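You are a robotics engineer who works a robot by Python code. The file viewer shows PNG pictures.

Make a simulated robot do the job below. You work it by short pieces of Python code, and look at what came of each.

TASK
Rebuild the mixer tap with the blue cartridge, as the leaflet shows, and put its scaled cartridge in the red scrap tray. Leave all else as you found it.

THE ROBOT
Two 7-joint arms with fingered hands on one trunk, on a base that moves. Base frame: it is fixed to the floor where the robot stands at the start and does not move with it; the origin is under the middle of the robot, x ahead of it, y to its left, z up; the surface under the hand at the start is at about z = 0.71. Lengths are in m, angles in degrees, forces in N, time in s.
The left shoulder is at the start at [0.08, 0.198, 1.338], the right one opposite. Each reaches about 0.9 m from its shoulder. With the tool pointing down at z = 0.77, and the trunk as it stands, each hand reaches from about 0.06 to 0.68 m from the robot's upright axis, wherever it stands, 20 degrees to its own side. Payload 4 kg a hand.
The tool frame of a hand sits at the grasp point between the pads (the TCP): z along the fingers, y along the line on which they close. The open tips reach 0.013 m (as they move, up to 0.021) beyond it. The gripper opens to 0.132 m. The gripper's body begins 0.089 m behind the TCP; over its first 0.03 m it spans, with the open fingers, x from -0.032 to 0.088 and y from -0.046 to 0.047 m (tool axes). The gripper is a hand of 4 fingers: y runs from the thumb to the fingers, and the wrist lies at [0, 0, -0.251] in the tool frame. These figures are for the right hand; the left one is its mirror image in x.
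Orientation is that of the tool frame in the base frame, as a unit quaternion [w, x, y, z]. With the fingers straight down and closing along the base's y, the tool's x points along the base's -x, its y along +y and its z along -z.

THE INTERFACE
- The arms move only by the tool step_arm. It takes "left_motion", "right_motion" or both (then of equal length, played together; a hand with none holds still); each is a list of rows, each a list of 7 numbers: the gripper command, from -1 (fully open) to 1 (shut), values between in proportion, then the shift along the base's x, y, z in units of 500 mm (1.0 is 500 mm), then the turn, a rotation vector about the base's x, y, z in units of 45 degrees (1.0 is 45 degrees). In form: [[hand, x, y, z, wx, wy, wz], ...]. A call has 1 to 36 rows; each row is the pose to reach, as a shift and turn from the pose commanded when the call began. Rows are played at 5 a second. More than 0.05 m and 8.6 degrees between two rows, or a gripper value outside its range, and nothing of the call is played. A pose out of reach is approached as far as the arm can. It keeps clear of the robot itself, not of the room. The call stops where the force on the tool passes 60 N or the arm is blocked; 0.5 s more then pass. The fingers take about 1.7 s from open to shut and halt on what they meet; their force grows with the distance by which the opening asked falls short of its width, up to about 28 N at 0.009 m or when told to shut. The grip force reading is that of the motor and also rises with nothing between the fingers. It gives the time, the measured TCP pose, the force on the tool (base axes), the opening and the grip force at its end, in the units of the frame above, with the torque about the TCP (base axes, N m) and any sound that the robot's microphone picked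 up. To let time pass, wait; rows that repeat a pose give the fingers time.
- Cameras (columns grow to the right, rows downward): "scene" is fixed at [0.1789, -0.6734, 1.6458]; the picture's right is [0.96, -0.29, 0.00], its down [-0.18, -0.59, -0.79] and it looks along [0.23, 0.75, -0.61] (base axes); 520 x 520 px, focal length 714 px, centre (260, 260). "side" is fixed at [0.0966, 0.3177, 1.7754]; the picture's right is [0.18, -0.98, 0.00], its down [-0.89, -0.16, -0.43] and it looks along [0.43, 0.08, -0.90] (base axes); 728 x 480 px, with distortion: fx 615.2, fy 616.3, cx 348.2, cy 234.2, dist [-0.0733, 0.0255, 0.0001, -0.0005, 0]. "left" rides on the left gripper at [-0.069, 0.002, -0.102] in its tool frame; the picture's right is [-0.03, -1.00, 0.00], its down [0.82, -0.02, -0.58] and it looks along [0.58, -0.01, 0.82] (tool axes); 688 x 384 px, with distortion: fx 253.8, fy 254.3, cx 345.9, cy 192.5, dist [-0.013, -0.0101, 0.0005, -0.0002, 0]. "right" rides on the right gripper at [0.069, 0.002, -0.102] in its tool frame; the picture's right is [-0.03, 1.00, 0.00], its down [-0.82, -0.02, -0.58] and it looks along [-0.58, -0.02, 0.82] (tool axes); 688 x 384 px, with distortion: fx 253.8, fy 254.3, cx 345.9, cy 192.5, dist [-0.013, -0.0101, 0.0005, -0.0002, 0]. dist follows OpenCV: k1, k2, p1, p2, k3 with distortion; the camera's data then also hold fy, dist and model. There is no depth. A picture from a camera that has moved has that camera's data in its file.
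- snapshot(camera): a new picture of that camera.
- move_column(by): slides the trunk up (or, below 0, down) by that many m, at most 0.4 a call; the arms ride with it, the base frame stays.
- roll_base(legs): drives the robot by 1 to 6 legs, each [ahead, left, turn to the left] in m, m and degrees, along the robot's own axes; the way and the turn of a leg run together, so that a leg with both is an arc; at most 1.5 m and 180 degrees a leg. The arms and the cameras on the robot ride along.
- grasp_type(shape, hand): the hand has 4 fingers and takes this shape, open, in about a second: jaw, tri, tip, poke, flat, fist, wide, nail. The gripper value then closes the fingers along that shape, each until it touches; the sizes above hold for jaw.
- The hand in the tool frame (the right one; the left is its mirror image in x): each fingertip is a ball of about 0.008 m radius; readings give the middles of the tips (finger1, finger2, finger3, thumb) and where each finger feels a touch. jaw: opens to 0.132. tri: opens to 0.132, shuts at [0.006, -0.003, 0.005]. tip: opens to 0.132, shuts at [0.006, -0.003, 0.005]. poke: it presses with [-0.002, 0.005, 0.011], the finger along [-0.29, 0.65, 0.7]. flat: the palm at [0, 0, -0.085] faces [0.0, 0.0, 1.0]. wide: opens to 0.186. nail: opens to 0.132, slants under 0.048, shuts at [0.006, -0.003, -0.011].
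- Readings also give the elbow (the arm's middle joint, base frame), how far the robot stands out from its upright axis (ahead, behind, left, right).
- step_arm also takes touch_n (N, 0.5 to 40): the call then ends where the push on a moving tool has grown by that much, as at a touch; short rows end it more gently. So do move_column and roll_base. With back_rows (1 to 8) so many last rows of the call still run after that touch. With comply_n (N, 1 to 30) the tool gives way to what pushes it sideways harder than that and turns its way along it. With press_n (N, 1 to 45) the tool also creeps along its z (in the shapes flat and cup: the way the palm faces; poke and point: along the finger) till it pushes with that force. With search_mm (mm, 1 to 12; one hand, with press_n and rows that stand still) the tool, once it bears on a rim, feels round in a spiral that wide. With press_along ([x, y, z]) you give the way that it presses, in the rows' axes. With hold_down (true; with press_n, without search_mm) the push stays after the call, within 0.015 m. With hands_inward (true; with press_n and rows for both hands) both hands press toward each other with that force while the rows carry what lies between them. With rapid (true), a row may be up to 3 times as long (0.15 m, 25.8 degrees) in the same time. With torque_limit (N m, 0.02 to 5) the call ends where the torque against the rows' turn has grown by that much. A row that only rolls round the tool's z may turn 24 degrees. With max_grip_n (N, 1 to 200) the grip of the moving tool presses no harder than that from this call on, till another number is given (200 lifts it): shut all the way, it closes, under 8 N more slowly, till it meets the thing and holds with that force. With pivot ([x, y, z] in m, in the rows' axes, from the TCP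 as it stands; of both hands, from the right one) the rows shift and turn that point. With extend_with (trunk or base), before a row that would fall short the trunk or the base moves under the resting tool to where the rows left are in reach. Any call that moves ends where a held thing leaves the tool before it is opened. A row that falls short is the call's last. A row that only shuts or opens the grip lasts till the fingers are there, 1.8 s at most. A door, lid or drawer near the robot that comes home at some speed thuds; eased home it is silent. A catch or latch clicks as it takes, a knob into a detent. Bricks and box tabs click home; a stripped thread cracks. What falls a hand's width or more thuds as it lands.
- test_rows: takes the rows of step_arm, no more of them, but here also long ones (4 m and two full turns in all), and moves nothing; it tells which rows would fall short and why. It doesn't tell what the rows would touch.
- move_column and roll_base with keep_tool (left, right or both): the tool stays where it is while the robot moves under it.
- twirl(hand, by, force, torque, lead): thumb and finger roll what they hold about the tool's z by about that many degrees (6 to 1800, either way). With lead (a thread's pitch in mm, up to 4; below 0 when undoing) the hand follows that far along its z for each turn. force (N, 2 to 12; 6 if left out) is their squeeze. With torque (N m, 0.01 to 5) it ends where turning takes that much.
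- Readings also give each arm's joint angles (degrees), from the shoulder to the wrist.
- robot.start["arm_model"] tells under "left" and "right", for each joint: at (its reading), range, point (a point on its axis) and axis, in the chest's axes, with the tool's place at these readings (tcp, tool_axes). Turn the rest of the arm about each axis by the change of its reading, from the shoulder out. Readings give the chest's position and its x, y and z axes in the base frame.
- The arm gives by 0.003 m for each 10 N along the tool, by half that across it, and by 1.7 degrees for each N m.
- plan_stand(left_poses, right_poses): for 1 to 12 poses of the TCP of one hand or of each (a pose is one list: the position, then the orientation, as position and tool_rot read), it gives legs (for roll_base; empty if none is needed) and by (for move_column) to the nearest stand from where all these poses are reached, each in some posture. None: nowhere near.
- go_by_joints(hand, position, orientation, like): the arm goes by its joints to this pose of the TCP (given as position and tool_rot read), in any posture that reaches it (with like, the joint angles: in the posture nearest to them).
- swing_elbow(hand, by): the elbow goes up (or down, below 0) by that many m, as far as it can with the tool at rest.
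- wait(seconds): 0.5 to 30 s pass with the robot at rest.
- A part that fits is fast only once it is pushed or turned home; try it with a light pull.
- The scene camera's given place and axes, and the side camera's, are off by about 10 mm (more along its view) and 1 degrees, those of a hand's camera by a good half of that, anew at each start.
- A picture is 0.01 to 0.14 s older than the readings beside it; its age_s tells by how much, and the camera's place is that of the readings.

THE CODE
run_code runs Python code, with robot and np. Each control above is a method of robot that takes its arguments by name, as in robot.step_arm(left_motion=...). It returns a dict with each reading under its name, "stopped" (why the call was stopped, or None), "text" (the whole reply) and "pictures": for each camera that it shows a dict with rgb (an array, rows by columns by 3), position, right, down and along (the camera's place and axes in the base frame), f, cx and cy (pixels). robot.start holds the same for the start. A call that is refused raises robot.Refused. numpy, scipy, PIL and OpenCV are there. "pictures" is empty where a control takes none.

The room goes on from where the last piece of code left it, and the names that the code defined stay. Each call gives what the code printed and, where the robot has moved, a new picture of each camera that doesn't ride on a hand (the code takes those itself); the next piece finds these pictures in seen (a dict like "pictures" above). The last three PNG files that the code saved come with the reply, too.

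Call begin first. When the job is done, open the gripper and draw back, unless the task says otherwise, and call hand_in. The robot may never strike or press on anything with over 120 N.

Request:
begin()

```text
The code runs in /workdir/runs/start0.
t: 0.0
left_position: [0.3061, 0.4361, 0.9401]
left_tool_rot: [0.0, 0.0, 1.0, 0.0]
left_contact_force: [0.1, -0.1, -0.3]
left_wrist_torque: [-0.02, 0.01, 0.02]
left_finger_gap: 0.1318
left_gripper_force: 0.0
left_shape: jaw
left_fingertips: [[-0.0178, 0.0747, 0.0055], [0.0181, 0.0745, 0.0051], [0.0174, -0.073, 0.0053], [-0.0175, -0.0734, 0.0048]]
left_joint angles: [46.6, -43.2, 88.6, 64.5, 55.2, -141.7, 98.6]
left_elbow: [0.0998, 0.2181, 1.1237]
right_position: [0.3177, 0.0351, 0.9408]
right_tool_rot: [0.0, 0.0, 1.0, 0.0]
right_contact_force: [0.3, -0.2, 1.2]
right_wrist_torque: [0.0, 0.01, 0.0]
right_finger_gap: 0.1319
right_gripper_force: 0.0
right_shape: jaw
right_fingertips: [[0.0176, 0.074, 0.0057], [-0.0186, 0.0739, 0.0052], [-0.0174, -0.073, 0.0051], [0.0184, -0.0737, 0.0045]]
right_joint angles: [-44.5, -30.7, 67.7, 81.1, 105.8, 163.9, 60.3]
right_elbow: [0.1098, -0.1662, 1.0826]
trunk travel left (down, up): [-0.747, 0.093]
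robot x, y, heading: [-0.0032, 0.0012, -0.0]
stands out: [0.402, 0.275, 0.521, 0.342]
chest position: [0.0012, 0.0009, 1.3385]
chest axes: [[1.0, 0.0, -0.0009], [0.0, 1.0, -0.0008], [0.0009, 0.0008, 1.0]]
at 0 s; pictures: scene, side
```

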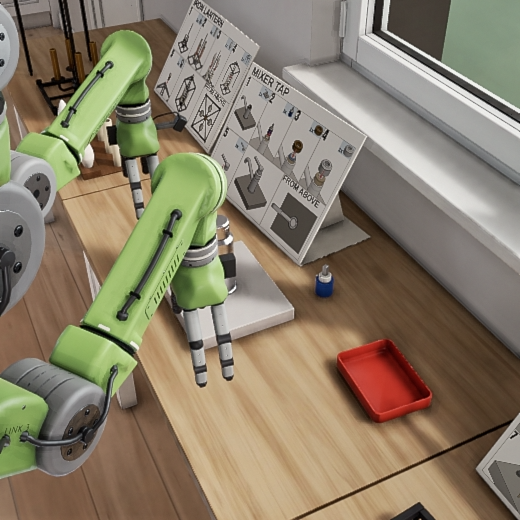

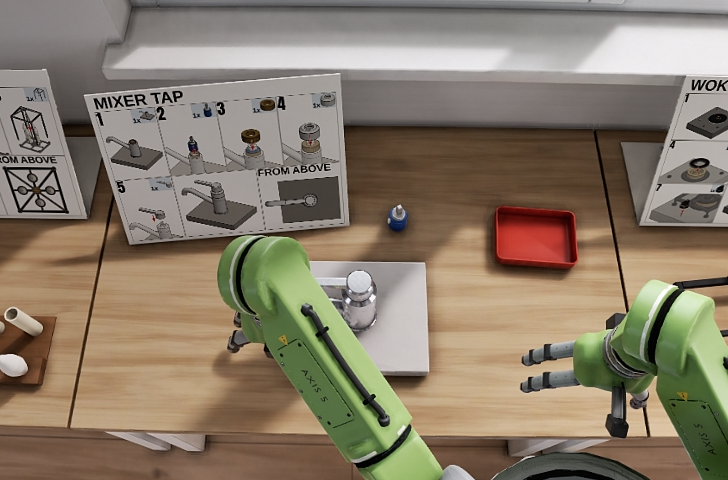

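```python
from PIL import Image
import cv2, time
print(robot.start.keys())
print(robot.start['arm_model'])
def save(rgb,name,scale=1,box=None):
    im=Image.fromarray(np.asarray(rgb).astype(np.uint8))
    if box: im=im.crop(box)
    if scale!=1: im=im.resize((int(im.width*scale),int(im.height*scale)),Image.LANCZOS)
    im.save(name)
P=robot.start['pictures']
for k,v in P.items(): print(k,{a:b for a,b in v.items() if a!='rgb'})
save(P['side']['rgb'],'leaf.png',4,(70,60,370,260))
r=robot.snapshot(camera='left'); L=r['pictures']['left']; save(L['rgb'],'l.png',2)
print({a:b for a,b in L.items() if a!='rgb'})
r=robot.snapshot(camera='right'); R=r['pictures']['right']; save(R['rgb'],'r.png',2)
print(r['text'])
```

```text
dict_keys(['stopped', 'text', 't', 'left_position', 'left_tool_rot', 'left_contact_force', 'left_wrist_torque', 'left_finger_gap', 'left_gripper_force', 'left_shape', 'left_fingertips', 'left_joint angles', 'left_elbow', 'right_position', 'right_tool_rot', 'right_contact_force', 'right_wrist_torque', 'right_finger_gap', 'right_gripper_force', 'right_shape', 'right_fingertips', 'right_joint angles', 'right_elbow', 'trunk travel left (down, up)', 'robot x, y, heading', 'stands out', 'chest position', 'chest axes', 'pictures', 'arm_model'])
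{'left': {'at': [46.63, -43.22, 88.57, 64.5, 55.2, -141.69, 98.6], 'range': [[-107.0, 107.0], [-66.0, 124.0], [-26.0, 95.0], [2.0, 147.0], [-164.0, 164.0], [-164.0, 164.0], [-172.0, 172.0]], 'point': [[0.0787, 0.1963, 0.1004], [0.0788, 0.1964, 0.0004], [-0.0001, 0.1129, -0.1221], [0.0994, 0.2182, -0.2144], [0.1709, 0.2939, -0.215], [0.3048, 0.4357, -0.1443], [0.305, 0.4358, -0.2143]], 'axis': [[-0.0009, -0.0008, 1.0], [0.7269, -0.6868, 0.0001], [0.7269, -0.6868, 0.0001], [0.7269, -0.6868, 0.0001], [-0.6456, -0.6834, -0.3407], [-0.1302, -0.8573, 0.4982], [-0.0017, -0.0021, 1.0]], 'slides': [False, False, False, False, False, False, False], 'tcp': [0.3053, 0.4362, -0.3956], 'tool_axes': [[-1.0, -0.0002, -0.0017], [-0.0002, 1.0, 0.0021], [0.0017, 0.0021, -1.0]]}, 'right': {'at': [-44.52, -30.75, 67.71, 81.14, 105.78, 163.86, 60.33], 'range': [[-107.0, 107.0], [-66.0, 124.0], [-26.0, 95.0], [2.0, 147.0], [-164.0, 164.0], [-164.0, 164.0], [-172.0, 172.0]], 'point': [[0.0787, -0.1987, 0.1001], [0.0788, -0.1986, 0.0], [0.0177, -0.2587, -0.1444], [0.1103, -0.1676, -0.2567], [0.1838, -0.0954, -0.2424], [0.3142, 0.0329, -0.1444], [0.3144, 0.033, -0.2144]], 'axis': [[0.0009, 0.0008, -1.0], [0.7011, -0.7131, 0.0001], [0.7011, -0.7131, 0.0001], [0.7011, -0.7131, 0.0001], [0.6286, 0.6181, 0.4722], [0.4298, 0.7529, -0.4984], [0.0021, 0.0011, -1.0]], 'slides': [False, False, False, False, False, False, False], 'tcp': [0.3148, 0.0332, -0.3958], 'tool_axes': [[-1.0, 0.0002, -0.0021], [0.0002, 1.0, 0.0011], [0.0021, 0.0011, -1.0]]}}
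scene {'position': array([ 0.1789, -0.6734,  1.6458]), 'right': array([ 0.956 , -0.2934,  0.    ]), 'down': array([-0.1804, -0.5878, -0.7886]), 'along': array([ 0.2314,  0.7539, -0.6148]), 'f': 714.3, 'cx': 260.0, 'cy': 260.0, 'age_s': 0.044}
right {'position': array([0.2483, 0.0351, 1.0422]), 'right': array([0.0254, 0.9997, 0.    ]), 'down': array([ 0.8166, -0.0207,  0.5768]), 'along': array([ 0.5766, -0.0146, -0.8169]), 'f': 253.8, 'cx': 345.9, 'cy': 192.5, 'fy': 254.3, 'dist': array([-0.013 , -0.0101,  0.0005, -0.0002,  0.    ]), 'model': 'radial', 'age_s': 0.048}
left {'position': array([0.3766, 0.4398, 1.0419]), 'right': array([ 0.0256, -0.9997, -0.001 ]), 'down': array([-0.8169, -0.0216,  0.5764]), 'along': array([-0.5763, -0.0139, -0.8171]), 'f': 253.8, 'cx': 345.9, 'cy': 192.5, 'fy': 254.3, 'dist': array([-0.013 , -0.0101,  0.0005, -0.0002,  0.    ]), 'model': 'radial', 'age_s': 0.024}
side {'position': array([0.0966, 0.3177, 1.7754]), 'right': array([ 0.1762, -0.9844,  0.    ]), 'down': array([-0.8876, -0.1589, -0.4324]), 'along': array([ 0.4256,  0.0762, -0.9017]), 'f': 615.2, 'cx': 348.2, 'cy': 234.2, 'fy': 616.3, 'dist': array([-0.0733,  0.0255,  0.0001, -0.0005,  0.    ]), 'model': 'radial', 'age_s': 0.036}
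{'position': array([0.3766, 0.4398, 1.0419]), 'right': array([ 0.0256, -0.9997, -0.001 ]), 'down': array([-0.8169, -0.0216,  0.5764]), 'along': array([-0.5763, -0.0139, -0.8171]), 'f': 253.8, 'cx': 345.9, 'cy': 192.5, 'fy': 254.3, 'dist': array([-0.013 , -0.0101,  0.0005, -0.0002,  0.    ]), 'model': 'radial', 'age_s': 0.024}
taken
at 0 s; pictures: leaf.png, l.png, r.png
```

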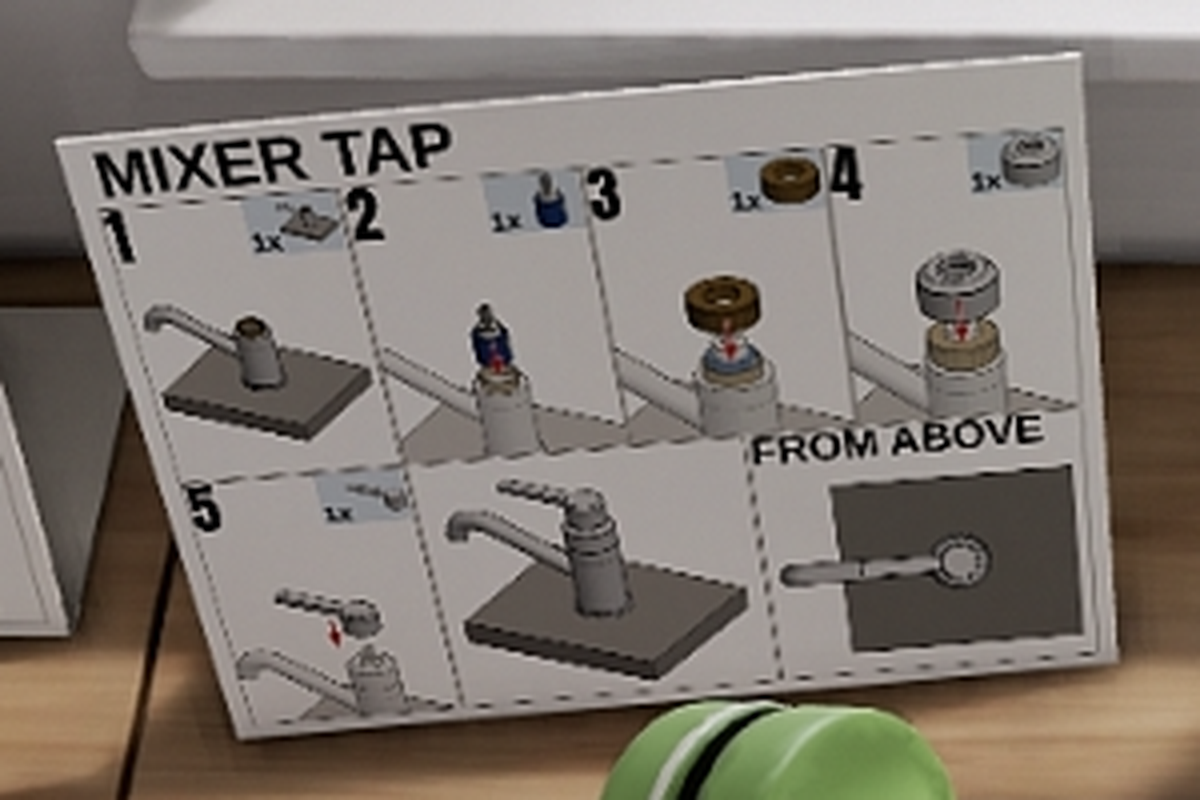

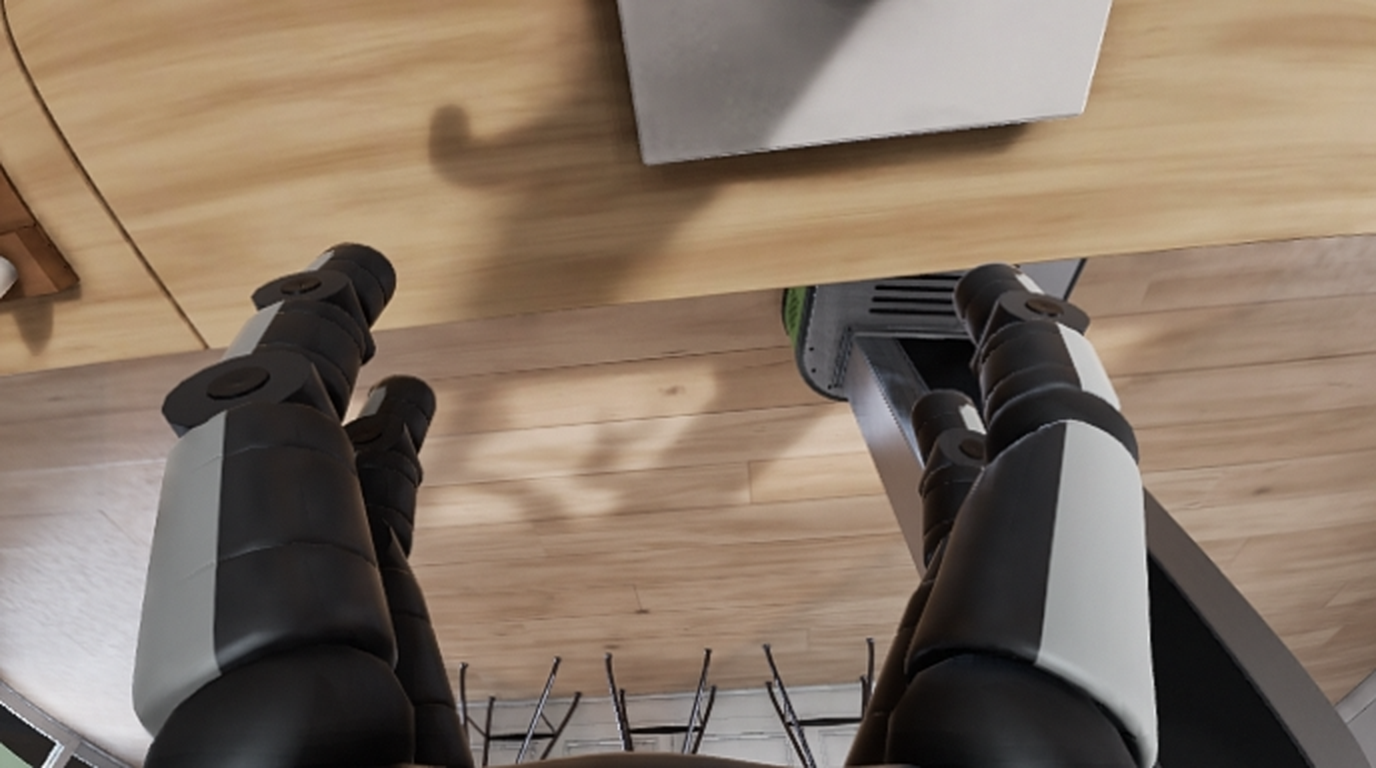

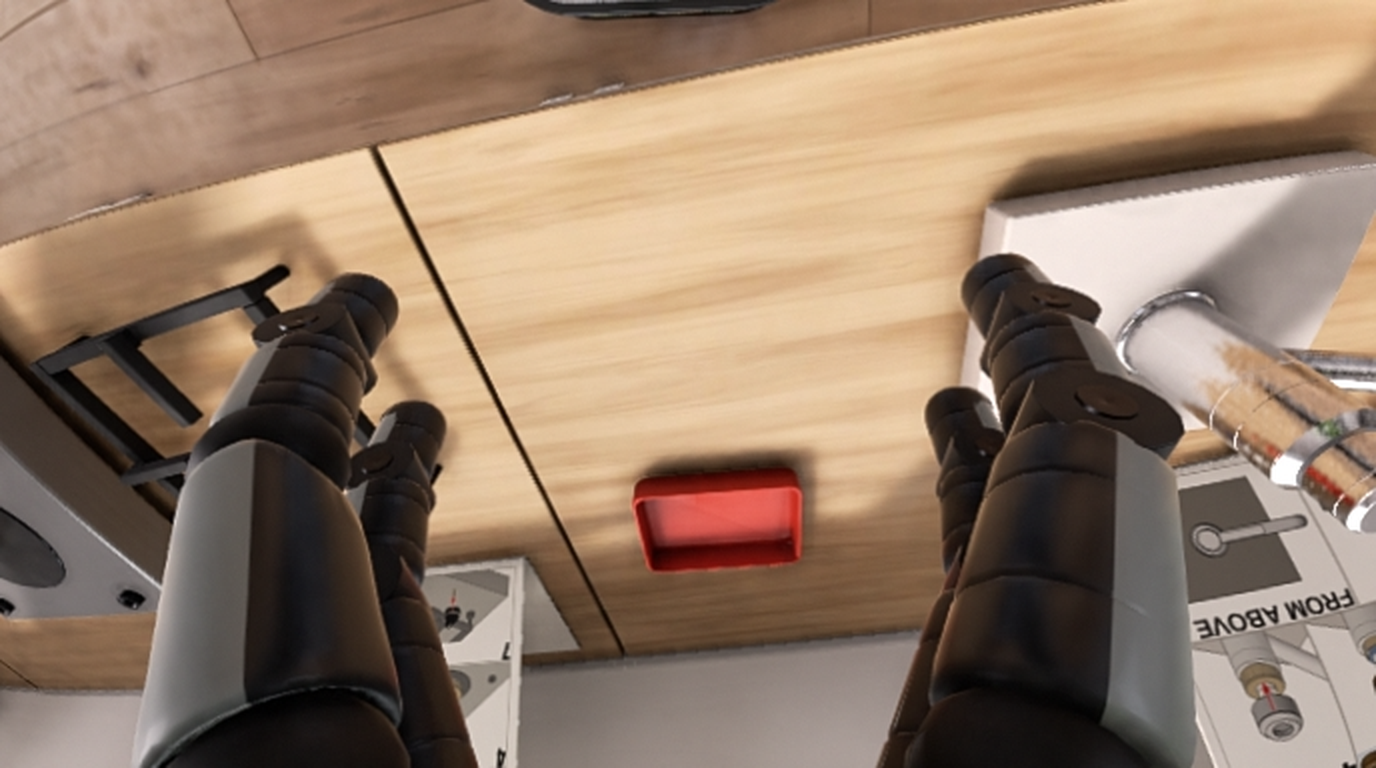

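```python
from scipy.spatial.transform import Rotation as Rot
def K_of(c):
    return np.array([[c['f'],0,c['cx']],[0,c.get('fy',c['f']),c['cy']],[0,0,1.]]), np.array(c.get('dist',np.zeros(5)),float)
def Rc(c): return np.array([c['right'],c['down'],c['along']],float).T
def ray(c,u,v):
    K,d=K_of(c)
    p=cv2.undistortPoints(np.array([[[u,v]]],float),K,d)[0,0]
    w=Rc(c)@np.array([p[0],p[1],1.]); return np.array(c['position'],float), w/np.linalg.norm(w)
def onz(c,u,v,z):
    o,w=ray(c,u,v); return o+w*(z-o[2])/w[2]
def proj(c,p):
    K,d=K_of(c); p=np.atleast_2d(np.array(p,float))
    q=(p-np.array(c['position']))@Rc(c)
    uv,_=cv2.projectPoints(q,np.zeros(3),np.zeros(3),K,d); return uv[:,0,:].squeeze()
def tri(obs):
    A=np.zeros((3,3));b=np.zeros(3);rs=[]
    for c,u,v in obs:
        o,w=ray(c,u,v);M=np.eye(3)-np.outer(w,w);A+=M;b+=M@o;rs.append((o,M))
    p=np.linalg.solve(A,b); return p,[round(float(np.linalg.norm(M@(p-o))),4) for o,M in rs]
np.set_printoptions(precision=4,suppress=True,linewidth=150)
S=P['side'];C=P['scene']
print('cart top',tri([(S,399,207),(C,325,266)]))
print('cart base',onz(S,398,225,.71),onz(C,324,292,.71))
print('plate corner',tri([(S,426,262),(C,294,308)]))
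print('tray',onz(S,536,238,.72),onz(C,385,380,.72), onz(R,360,260,.72))
print('tap top',tri([(S,360,281),(C,222,222),(R,684,255)]))
for uv in [(426,262),(429,371),(312,261)]: print(onz(S,*uv,.73))
for uv in [(130,243),(348,224),(70,428),(640,437),(108,215),(598,130)]: print(onz(S,*uv,.71))
save(S['rgb'],'a.png',5,(290,180,450,390))
save(C['rgb'],'b.png',4,(160,50,400,350))
```

```text
cart top (array([0.6208, 0.3196, 0.7951]), [0.0072, 0.0072])
cart base [0.6359 0.3163 0.71  ] [0.6236 0.336  0.71  ]
plate corner (array([0.537 , 0.2564, 0.7625]), [0.0073, 0.0073])
tray [0.6501 0.0523 0.72  ] [0.6353 0.0747 0.72  ] [0.6342 0.0523 0.72  ]
tap top (array([0.4322, 0.3603, 0.8981]), [0.0036, 0.0095, 0.0083])
[0.5594 0.2545 0.73  ]
[0.3594 0.2243 0.73  ]
[0.5243 0.4622 0.73  ]
[0.5071 0.8176 0.71  ]
[0.6209 0.412  0.71  ]
[0.1575 0.8085 0.71  ]
[ 0.3125 -0.1455  0.71  ]
[0.5573 0.881  0.71  ]
[ 0.9339 -0.0712  0.71  ]
at 0 s; pictures: a.png, b.png
```

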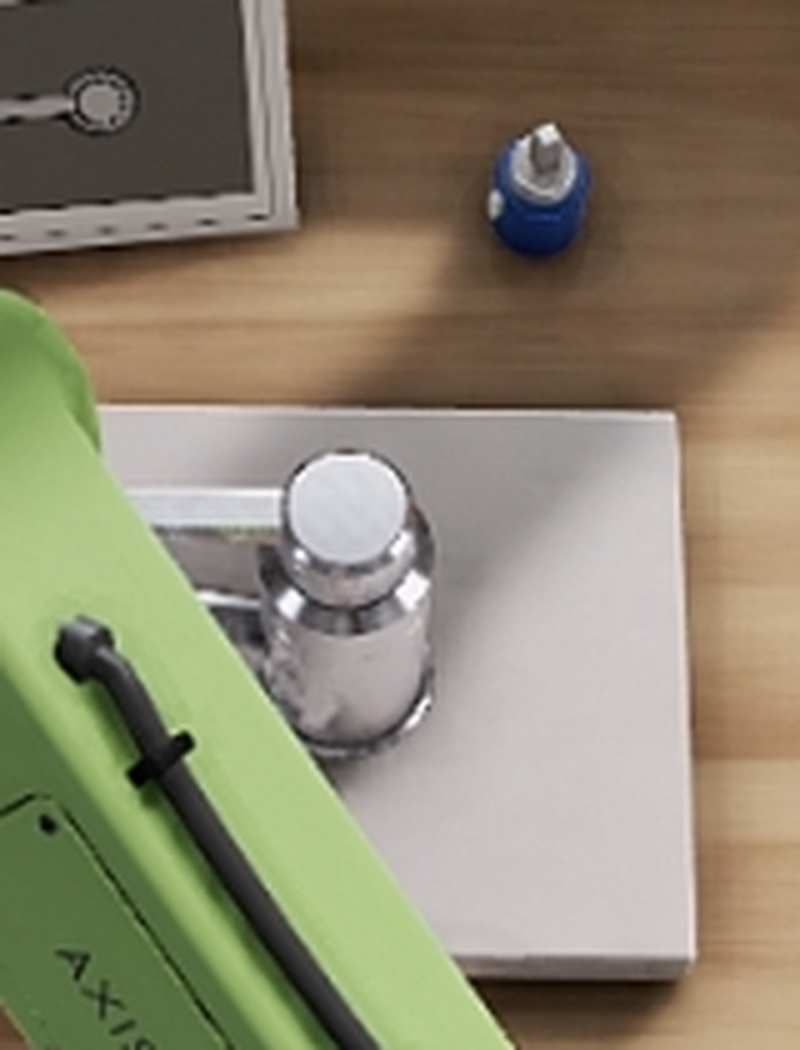

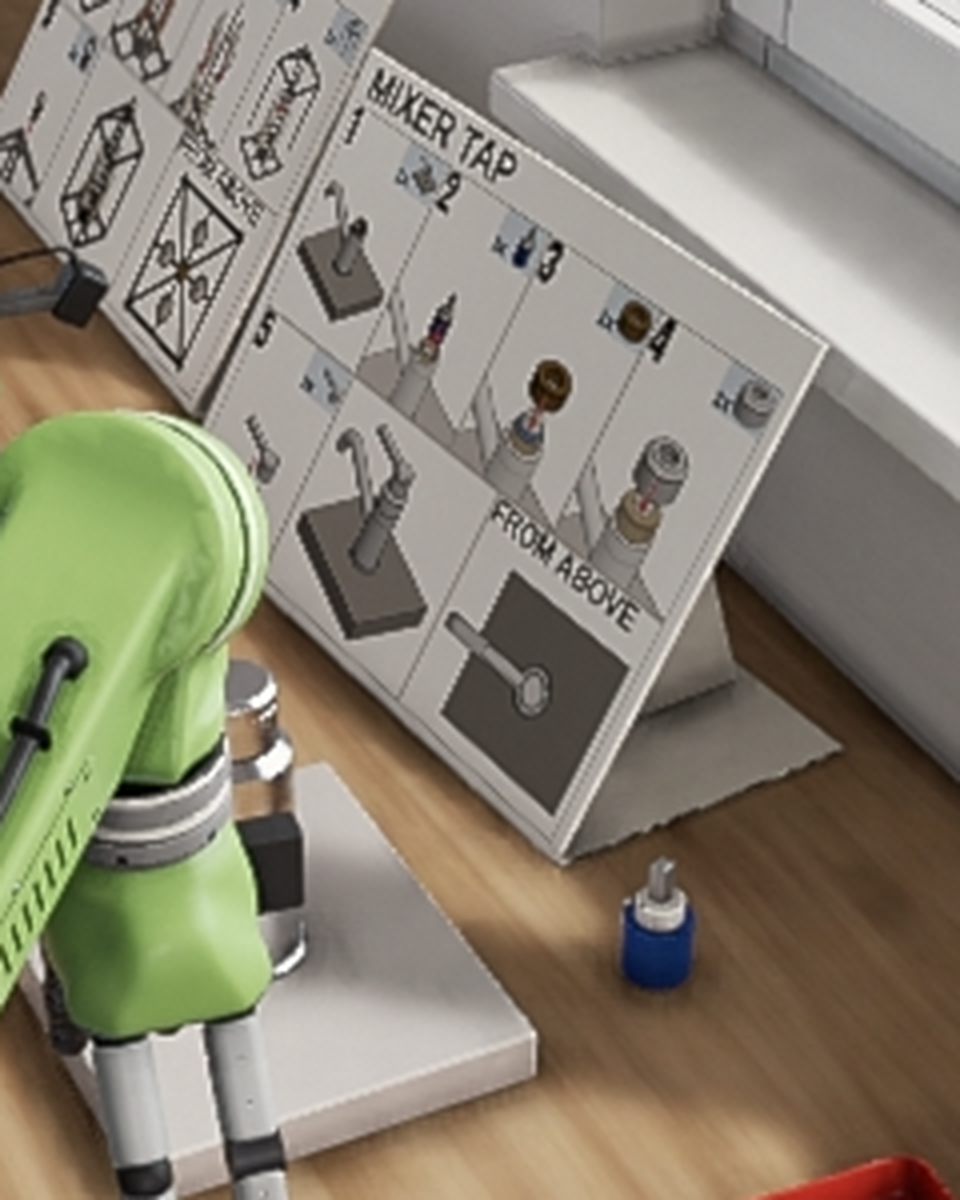

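```python
ST={'last':robot.start}
GR={'left':-1.0,'right':-1.0}
def upd(r):
    if r is not None and 'left_position' in r: ST['last']=r
    return r
def q2R(q): return Rot.from_quat([q[1],q[2],q[3],q[0]])
def R2q(R): q=R.as_quat(); return [float(q[3]),float(q[0]),float(q[1]),float(q[2])]
def pose(h):
    r=ST['last']; return np.array(r[h+'_position'],float), q2R(r[h+'_tool_rot'])
DOWN=q2R([0,0,1,0])
def Rz(a): return Rot.from_euler('z',a,degrees=True)
def down(yaw): return Rz(yaw)*DOWN
def yaw_of(h):
    R=pose(h)[1]; y=R.apply([0,1,0]); return np.degrees(np.arctan2(-y[0],y[1]))
def g_of(gap): return float(np.clip(1-2*gap/0.132,-1,1))
def show(r,h):
    p,R=pose(h); z=R.apply([0,0,1])
    print(f"t={r.get('t')} stop={r.get('stopped')} {h} p={p} yaw={yaw_of(h):.1f} zax={z} F={r[h+'_contact_force']} T={r[h+'_wrist_torque']} gap={r[h+'_finger_gap']} gf={r[h+'_gripper_force']} J={r[h+'_joint angles']}")
def mkrows(dp,rv,g,step=0.03,astep=7.5,n=None,hold=0,g0=None):
    dp=np.array(dp,float); rv=np.array(rv,float)
    if n is None: n=int(max(1,np.ceil(np.linalg.norm(dp)/step),np.ceil(np.linalg.norm(rv)/astep)))
    rows=[[float(g)]+list(map(float,dp*(i+1)/n/0.5))+list(map(float,rv*(i+1)/n/45)) for i in range(n)]
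    return rows+[rows[-1]]*hold
def rel(h,dp=(0,0,0),rv=(0,0,0),g=None,step=0.03,astep=7.5,n=None,hold=0,quiet=False,**kw):
    if g is not None: GR[h]=g
    rows=mkrows(dp,rv,GR[h],step,astep,n,hold)
    r=upd(robot.step_arm(**{h+'_motion':rows},**kw))
    if not quiet: show(r,h)
    return r
def go(h,p=None,R=None,**kw):
    p0,R0=pose(h)
    dp=np.zeros(3) if p is None else np.array(p,float)-p0
    rv=np.zeros(3) if R is None else (R*R0.inv()).as_rotvec(degrees=True)
    return rel(h,dp,rv,**kw)
def test(h,p=None,R=None,rv=None):
    p0,R0=pose(h)
    dp=np.zeros(3) if p is None else np.array(p,float)-p0
    if rv is None: rv=np.zeros(3) if R is None else (R*R0.inv()).as_rotvec(degrees=True)
    r=robot.test_rows(**{h+'_motion':mkrows(dp,rv,GR[h])}); print(r['text']); return r
def snap(cam):
    return robot.snapshot(camera=cam)['pictures'][cam]
test('left',[0.33,0.38,1.0],rv=[0,0,-170])
r=rel('left',[0,0,0.06])
print(r['text'])
```

```text
left hand would fall short: row 15, 16, 17, 18, 19, 20, 21, 22, 23 (row 15: the arm would meet the robot's body; short by 0.003 m and 6.0 degrees; the last pose is in reach with the trunk moved by 0.05 m; with extend_with the robot looks for a place from which the rows are in reach)
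left fingertips at the last pose, as now bent (base frame): [[0.325, 0.305, 0.996], [0.361, 0.311, 0.996], [0.335, 0.457, 0.996], [0.299, 0.451, 0.996]]
t=0.8 stop=stopped in row 2 (right hand): the arm was blocked; the commanded pose is now the measured one left p=[0.3068 0.4367 0.9456] yaw=-0.0 zax=[ 0.     0.002 -1.   ] F=[0.7, 0.9, -0.5] T=[-0.01, -0.01, 0.01] gap=0.1318 gf=0.0 J=[46.7, -43.6, 89.7, 64.1, 55.8, -142.5, 99.2]
t: 0.8
left_position: [0.3068, 0.4367, 0.9456]
left_tool_rot: [0.0, 0.0, 1.0, 0.001]
left_contact_force: [0.7, 0.9, -0.5]
left_wrist_torque: [-0.01, -0.01, 0.01]
left_finger_gap: 0.1318
left_gripper_force: 0.0
left_shape: jaw
left_fingertips: [[-0.0178, 0.0747, 0.0055], [0.0181, 0.0745, 0.0051], [0.0174, -0.073, 0.0053], [-0.0175, -0.0734, 0.0048]]
left_joint angles: [46.7, -43.6, 89.7, 64.1, 55.8, -142.5, 99.2]
left_elbow: [0.1025, 0.2177, 1.1286]
right_position: [0.3175, 0.0352, 0.9404]
right_tool_rot: [0.0, 0.0, 1.0, -0.001]
right_contact_force: [0.0, -0.2, 0.4]
right_wrist_torque: [0.0, 0.02, 0.02]
right_finger_gap: 0.1319
right_gripper_force: 0.1
right_shape: jaw
right_fingertips: [[0.0176, 0.074, 0.0057], [-0.0186, 0.0739, 0.0052], [-0.0174, -0.073, 0.0051], [0.0184, -0.0737, 0.0045]]
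right_joint angles: [-44.6, -30.7, 67.7, 81.1, 105.8, 163.9, 60.4]
right_elbow: [0.1098, -0.1662, 1.0826]
left joints allow a turn about the tool's z of: [290.0, 0.0]
the left upper arm leant on something, up to 35 N
trunk travel left (down, up): [-0.747, 0.093]
robot x, y, heading: [-0.0032, 0.0012, -0.0]
stands out: [0.401, 0.275, 0.522, 0.342]
chest position: [0.0013, 0.0009, 1.3384]
chest axes: [[1.0, 0.0, -0.0009], [0.0, 1.0, -0.0008], [0.0009, 0.0008, 1.0]]
hardest press of base, trunk or arm so far: 35 N
stops so far: 1
stopped in row 2 (right hand): the arm was blocked; the commanded pose is now the measured one
at 1 s; hardest press of base, trunk or arm so far: 35 N; pictures: scene, side
```

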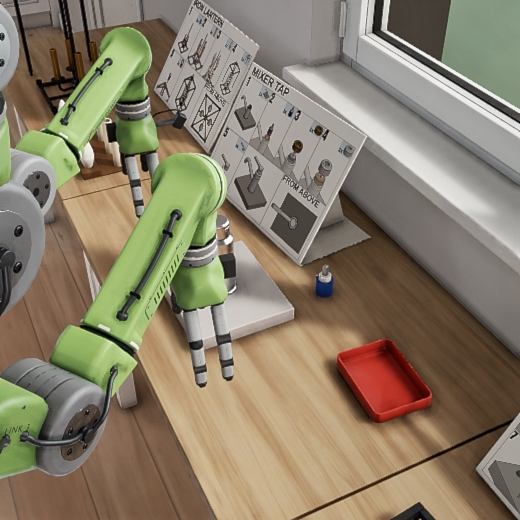

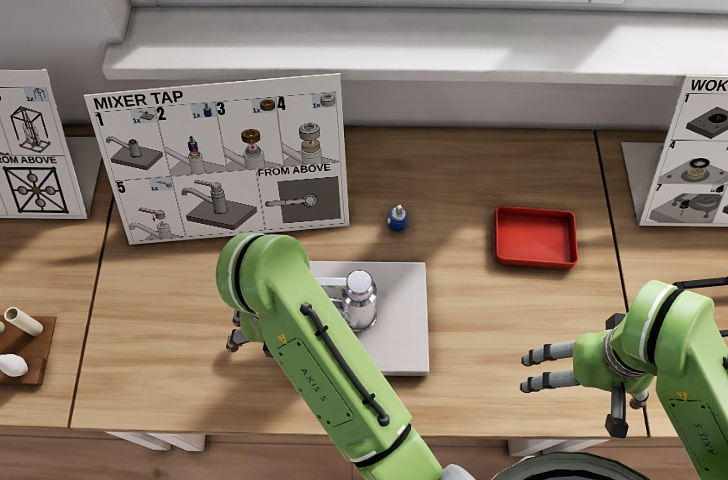

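```python
r=upd(robot.move_column(by=0.085)); print(r['text'])
test('left',[0.40,0.40,1.0])
test('left',[0.36,0.36,0.99],rv=[0,0,-170])
test('left',[0.36,0.36,0.99],rv=[0,0,-80])
test('right',[0.36,0.25,1.0])
```

```text
t: 1.9
left_position: [0.3089, 0.4388, 0.9709]
left_tool_rot: [0.001, -0.001, 1.0, 0.002]
left_contact_force: [-0.2, 0.1, 0.0]
left_wrist_torque: [-0.02, 0.02, -0.01]
left_finger_gap: 0.1318
left_gripper_force: 0.1
left_shape: jaw
left_fingertips: [[-0.0178, 0.0747, 0.0055], [0.0181, 0.0745, 0.0051], [0.0174, -0.073, 0.0053], [-0.0175, -0.0734, 0.0048]]
left_joint angles: [46.7, -43.4, 89.8, 64.1, 55.9, -142.6, 99.3]
left_elbow: [0.0994, 0.2207, 1.1485]
right_position: [0.3164, 0.0357, 0.9647]
right_tool_rot: [-0.001, 0.0, 1.0, -0.001]
right_contact_force: [-0.5, 0.0, -0.7]
right_wrist_torque: [0.02, 0.02, 0.03]
right_finger_gap: 0.1319
right_gripper_force: 0.1
right_shape: jaw
right_fingertips: [[0.0176, 0.074, 0.0057], [-0.0186, 0.0739, 0.0052], [-0.0174, -0.073, 0.0051], [0.0184, -0.0737, 0.0045]]
right_joint angles: [-44.6, -30.6, 67.9, 80.8, 105.6, 164.1, 60.2]
right_elbow: [0.1128, -0.1657, 1.1049]
the left upper arm leant on something, up to 48 N
trunk travel left (down, up): [-0.77, 0.07]
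robot x, y, heading: [-0.0032, 0.0012, -0.0]
stands out: [0.402, 0.275, 0.523, 0.341]
chest position: [0.001, 0.001, 1.3623]
chest axes: [[1.0, 0.0, -0.0012], [0.0, 1.0, -0.001], [0.0012, 0.001, 1.0]]
hardest press of base, trunk or arm so far: 35 N
stops so far: 2
stopped: the arm was blocked (no touch is felt); the commanded pose is now the measured one
every row is in reach
left fingertips at the last pose, as now bent (base frame): [[0.416, 0.474, 0.997], [0.38, 0.473, 0.997], [0.38, 0.325, 0.996], [0.416, 0.326, 0.996]]
every row is in reach
left fingertips at the last pose, as now bent (base frame): [[0.353, 0.283, 0.987], [0.388, 0.29, 0.987], [0.362, 0.436, 0.986], [0.327, 0.429, 0.986]]
every row is in reach
left fingertips at the last pose, as now bent (base frame): [[0.434, 0.355, 0.987], [0.427, 0.39, 0.987], [0.282, 0.364, 0.986], [0.288, 0.329, 0.986]]
every row is in reach
right fingertips at the last pose, as now bent (base frame): [[0.341, 0.323, 0.997], [0.377, 0.323, 0.997], [0.377, 0.175, 0.997], [0.341, 0.175, 0.997]]
at 2 s; hardest press of base, trunk or arm so far: 35 N; pictures: scene, side
```

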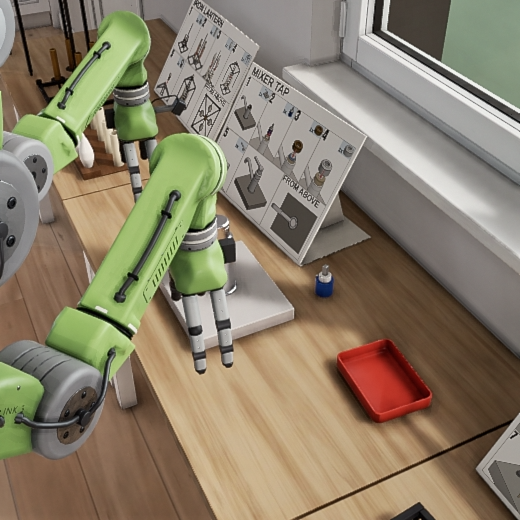

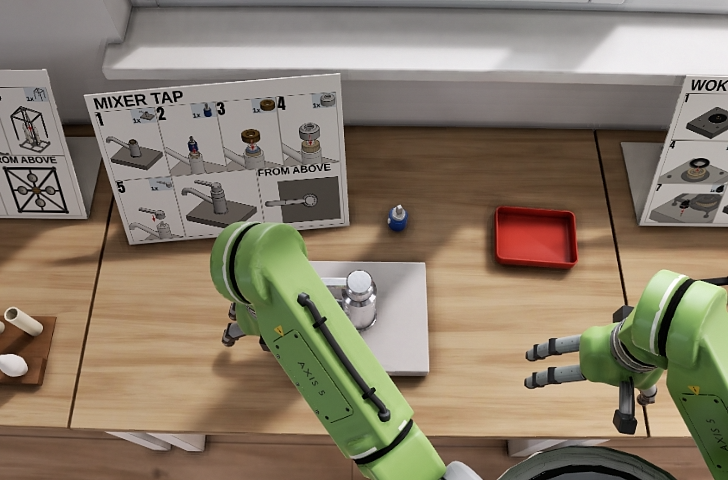

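```python
AM=robot.start['arm_model']
def fk(h,J):
    m=AM[h]; pts=[np.array(p,float) for p in m['point']]; ax=[np.array(a,float) for a in m['axis']]
    tcp=np.array(m['tcp'],float); T=np.array(m['tool_axes'],float)
    for i in range(7):
        R=Rot.from_rotvec(ax[i]/np.linalg.norm(ax[i])*np.radians(J[i]-m['at'][i]))
        for j in range(i+1,7):
            pts[j]=pts[i]+R.apply(pts[j]-pts[i]); ax[j]=R.apply(ax[j])
        tcp=pts[i]+R.apply(tcp-pts[i]); T=R.apply(T)
    return pts,tcp,T
def extra(r):
    for l in r['text'].split('\n'):
        if any(k in l for k in ['leant','sound','touch','heard','click','thud','fell short','short','slid','left the','allow']): print('   >>',l)
_show=show
def show(r,h):
    _show(r,h); extra(r)
r=rel('left',[0.015,-0.025,0],step=0.008)
print(fk('left',r['left_joint angles'])[0][2])
```

```text
t=3.2 stop=stopped in row 3 (left hand): the arm was blocked (arm near the robot's body); the commanded pose is now the measured one left p=[0.3113 0.4344 0.9715] yaw=0.1 zax=[ 0.002  0.004 -1.   ] F=[-0.4, -0.1, -1.2] T=[0.03, 0.02, 0.01] gap=0.1318 gf=0.1 J=[45.6, -41.1, 86.4, 68.5, 61.9, -150.1, 106.5]
   >> left joints allow a turn about the tool's z of: [290.0, -10.0]
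[ 0.0016  0.1176 -0.1263]
at 3 s; hardest press of base, trunk or arm so far: 35 N; pictures: scene, side
```

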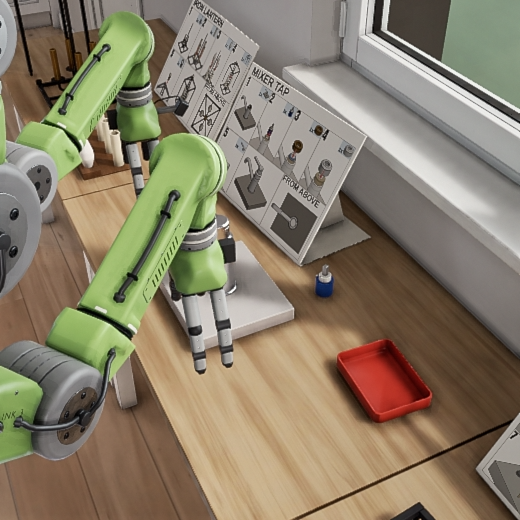

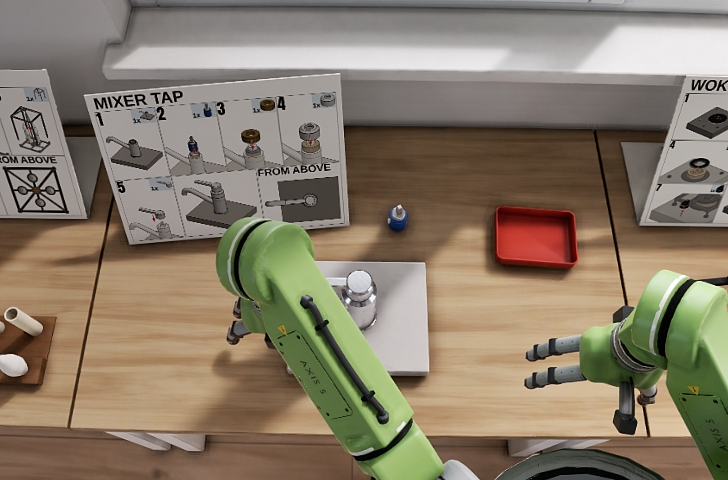

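```python
r=rel('left',[0.02,-0.02,-0.004],step=0.008)
print(fk('left',r['left_joint angles'])[0][2])
```

```text
t=4.0 stop=stopped in row 2 (left hand): the arm was blocked (arm near the robot's body); the commanded pose is now the measured one left p=[0.3126 0.4315 0.9716] yaw=0.1 zax=[ 0.002  0.004 -1.   ] F=[0.3, 0.0, -0.2] T=[0.0, -0.01, -0.02] gap=0.1318 gf=0.1 J=[45.1, -41.3, 86.7, 68.3, 61.6, -149.8, 106.6]
   >> left joints allow a turn about the tool's z of: [290.0, -10.0]
   >> the left upper arm leant on something, up to 21 N
[ 0.0006  0.118  -0.1259]
at 4 s; hardest press of base, trunk or arm so far: 35 N; pictures: scene, side
```

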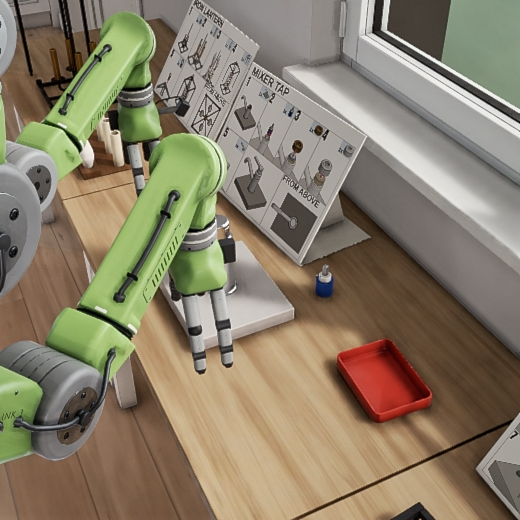

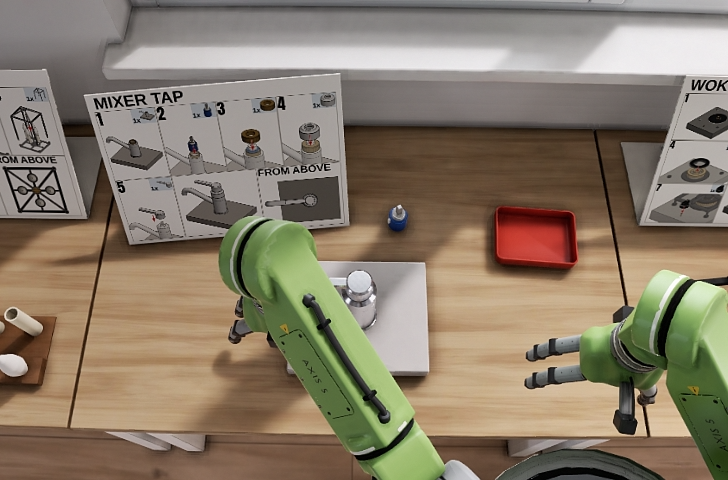

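```python
r=rel('left',[0.012,0.012,-0.003],step=0.006)
print(fk('left',r['left_joint angles'])[0][2])
if not r['stopped']:
    r=rel('left',[0.03,0.03,0],step=0.008)
    print(fk('left',r['left_joint angles'])[0][2])
```

```text
t=5.6 stop=None left p=[0.3241 0.4426 0.9687] yaw=0.1 zax=[ 0.002  0.002 -1.   ] F=[0.0, -0.9, 0.8] T=[0.01, 0.01, 0.0] gap=0.1318 gf=0.1 J=[45.1, -36.7, 85.0, 64.9, 60.7, -148.7, 105.8]
   >> left joints allow a turn about the tool's z of: [290.0, -70.0]
[ 0.008   0.1254 -0.1344]
t=7.2 stop=None left p=[0.3547 0.4728 0.9681] yaw=0.1 zax=[-0.     0.002 -1.   ] F=[-0.3, -0.7, 0.0] T=[0.02, -0.02, -0.02] gap=0.1318 gf=0.0 J=[45.1, -24.6, 81.4, 55.6, 59.4, -147.0, 104.5]
   >> left joints allow a turn about the tool's z of: [290.0, -70.0]
[ 0.0296  0.147  -0.1524]
at 7 s; hardest press of base, trunk or arm so far: 35 N; pictures: scene, side
```

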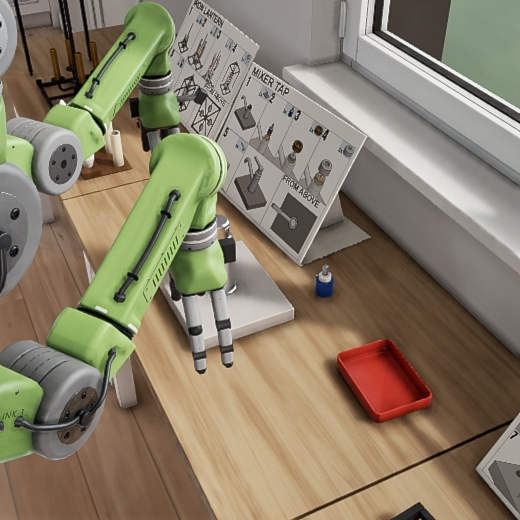

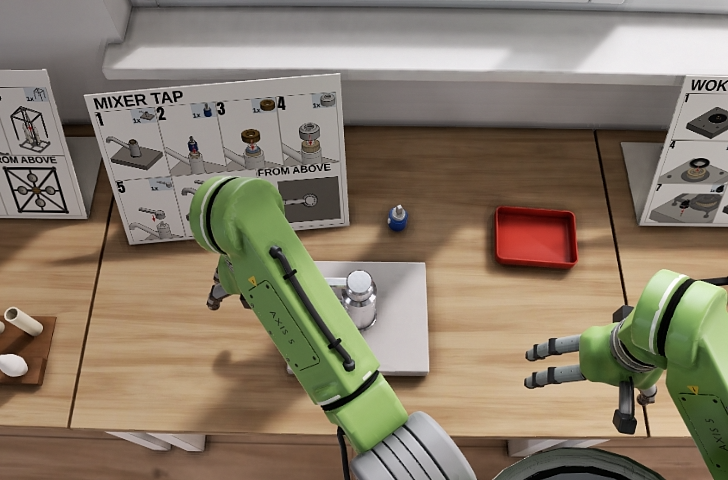

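```python
r=upd(robot.move_column(by=0.06)); show(r,'left'); show(r,'right'); print(r['trunk travel left (down, up)'])
test('left',[0.42,0.36,1.0],rv=[0,0,-80])
test('left',[0.42,0.36,1.0],rv=[0,0,-170])
L=snap('left'); save(L['rgb'],'l.png',2)
```

```text
t=8.7 stop=None left p=[0.354  0.4721 1.029 ] yaw=0.1 zax=[ 0.004  0.004 -1.   ] F=[0.0, 0.0, 0.8] T=[-0.03, 0.02, -0.01] gap=0.1318 gf=0.1 J=[45.1, -24.9, 82.3, 55.2, 59.5, -147.2, 104.5]
t=8.7 stop=None right p=[0.3179 0.0358 1.0245] yaw=0.0 zax=[-0.002 -0.002 -1.   ] F=[0.4, 0.6, -0.1] T=[0.02, -0.01, 0.01] gap=0.1319 gf=0.0 J=[-44.6, -33.3, 74.1, 77.3, 105.6, 164.1, 60.2]
[-0.822, 0.018]
every row is in reach
left fingertips at the last pose, as now bent (base frame): [[0.496, 0.356, 0.996], [0.49, 0.391, 0.996], [0.344, 0.365, 0.995], [0.351, 0.33, 0.995]]
every row is in reach
left fingertips at the last pose, as now bent (base frame): [[0.416, 0.285, 0.996], [0.451, 0.291, 0.996], [0.425, 0.437, 0.995], [0.39, 0.43, 0.995]]
at 9 s; hardest press of base, trunk or arm so far: 35 N; pictures: scene, side, l.png
```

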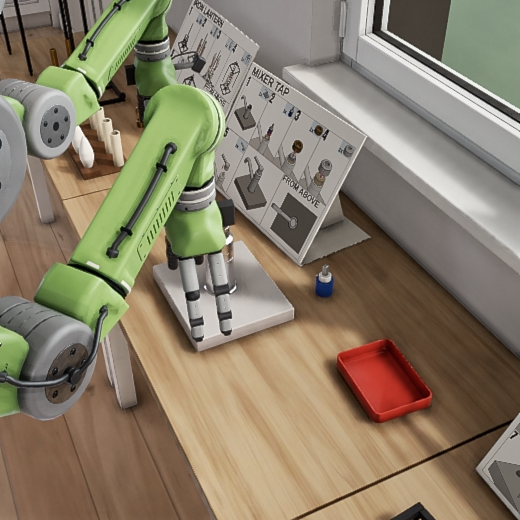

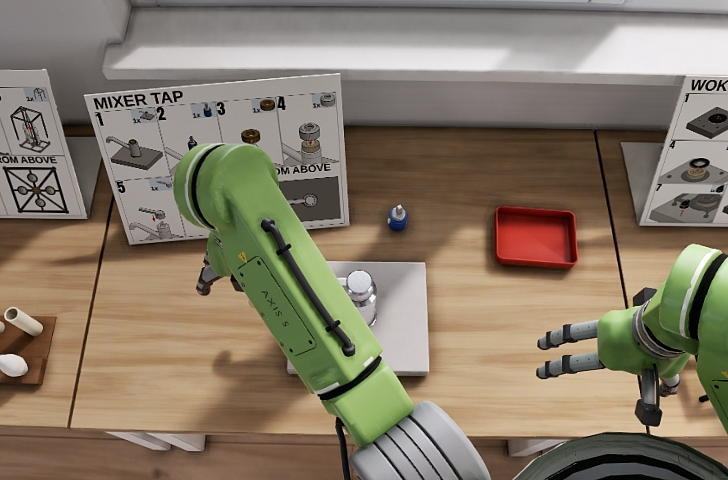

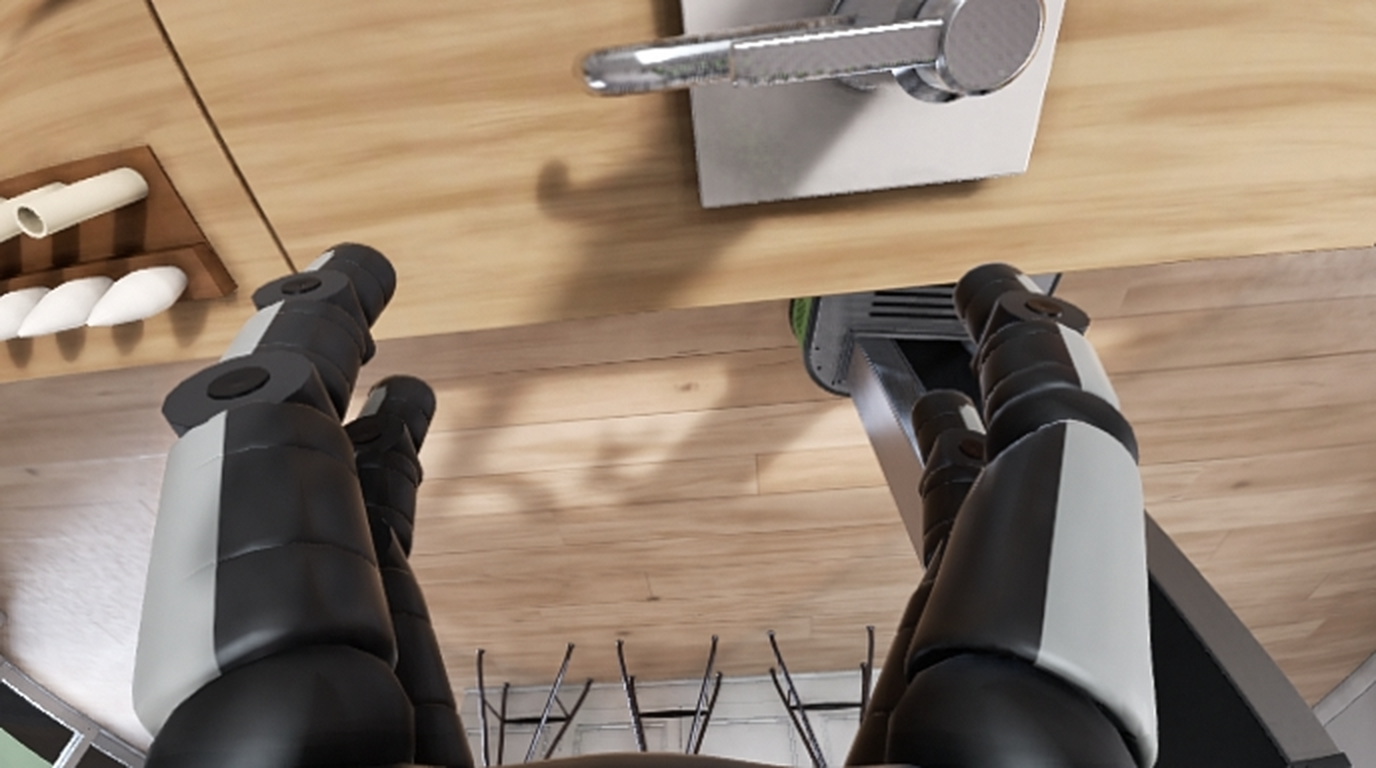

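```python
VIEWS=[]
def view(h='left'):
    c=dict(snap(h)); p,R=pose(h); c['tcp']=p.copy(); c['R']=R; c['hand']=h; c['id']=len(VIEWS); VIEWS.append(c); return c
v=view()
go('left',[0.45,0.38,1.0],down(0)); v=view(); save(v['rgb'],'a.png',2)
go('left',[0.44,0.38,1.0],down(-45)); v=view()
go('left',[0.44,0.36,1.0],down(-90)); v=view(); save(v['rgb'],'b.png',2)
go('left',[0.44,0.36,1.0],down(-135)); v=view()
go('left',[0.44,0.40,1.0],down(-170)); v=view(); save(v['rgb'],'c.png',2)
```

```text
t=10.2 stop=None left p=[0.4503 0.3818 1.    ] yaw=0.1 zax=[-0.     0.004 -1.   ] F=[0.0, 0.4, 0.4] T=[0.01, 0.01, -0.01] gap=0.1318 gf=0.1 J=[26.2, -18.2, 76.9, 49.7, 52.6, -138.5, 116.7]
   >> left joints allow a turn about the tool's z of: [310.0, -60.0]
t=12.0 stop=None left p=[0.4404 0.3787 1.0005] yaw=-45.3 zax=[-0.0008 -0.0018 -1.    ] F=[0.1, 0.1, 0.1] T=[0.03, 0.0, 0.02] gap=0.1318 gf=0.2 J=[26.8, -18.5, 72.5, 56.9, 56.9, -143.8, 74.8]
   >> left joints allow a turn about the tool's z of: [260.0, -110.0]
t=13.5 stop=None left p=[0.4393 0.3597 1.0013] yaw=-89.8 zax=[-0.0028 -0.0028 -1.    ] F=[-0.7, -0.1, 0.5] T=[0.0, -0.01, 0.01] gap=0.1318 gf=0.1 J=[24.3, -18.6, 68.4, 63.1, 60.7, -148.7, 36.6]
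   >> left joints allow a turn about the tool's z of: [220.0, -150.0]
t=15.4 stop=None left p=[0.4409 0.3596 0.9976] yaw=-135.1 zax=[ 0.004  0.006 -1.   ] F=[0.1, 1.5, 0.2] T=[0.01, -0.01, 0.0] gap=0.1318 gf=0.1 J=[24.1, -16.7, 63.1, 67.5, 61.4, -149.8, -7.7]
   >> left joints allow a turn about the tool's z of: [170.0, -190.0]
t=16.8 stop=None left p=[0.4394 0.4014 1.0001] yaw=-170.1 zax=[-0.0038 -0.0023 -1.    ] F=[-0.2, 0.4, -0.3] T=[-0.05, -0.01, 0.0] gap=0.1318 gf=0.0 J=[29.5, -11.2, 59.3, 64.8, 60.8, -148.7, -49.0]
   >> left joints allow a turn about the tool's z of: [130.0, -230.0]
at 17 s; hardest press of base, trunk or arm so far: 35 N; pictures: scene, side, a.png, b.png, c.png
```

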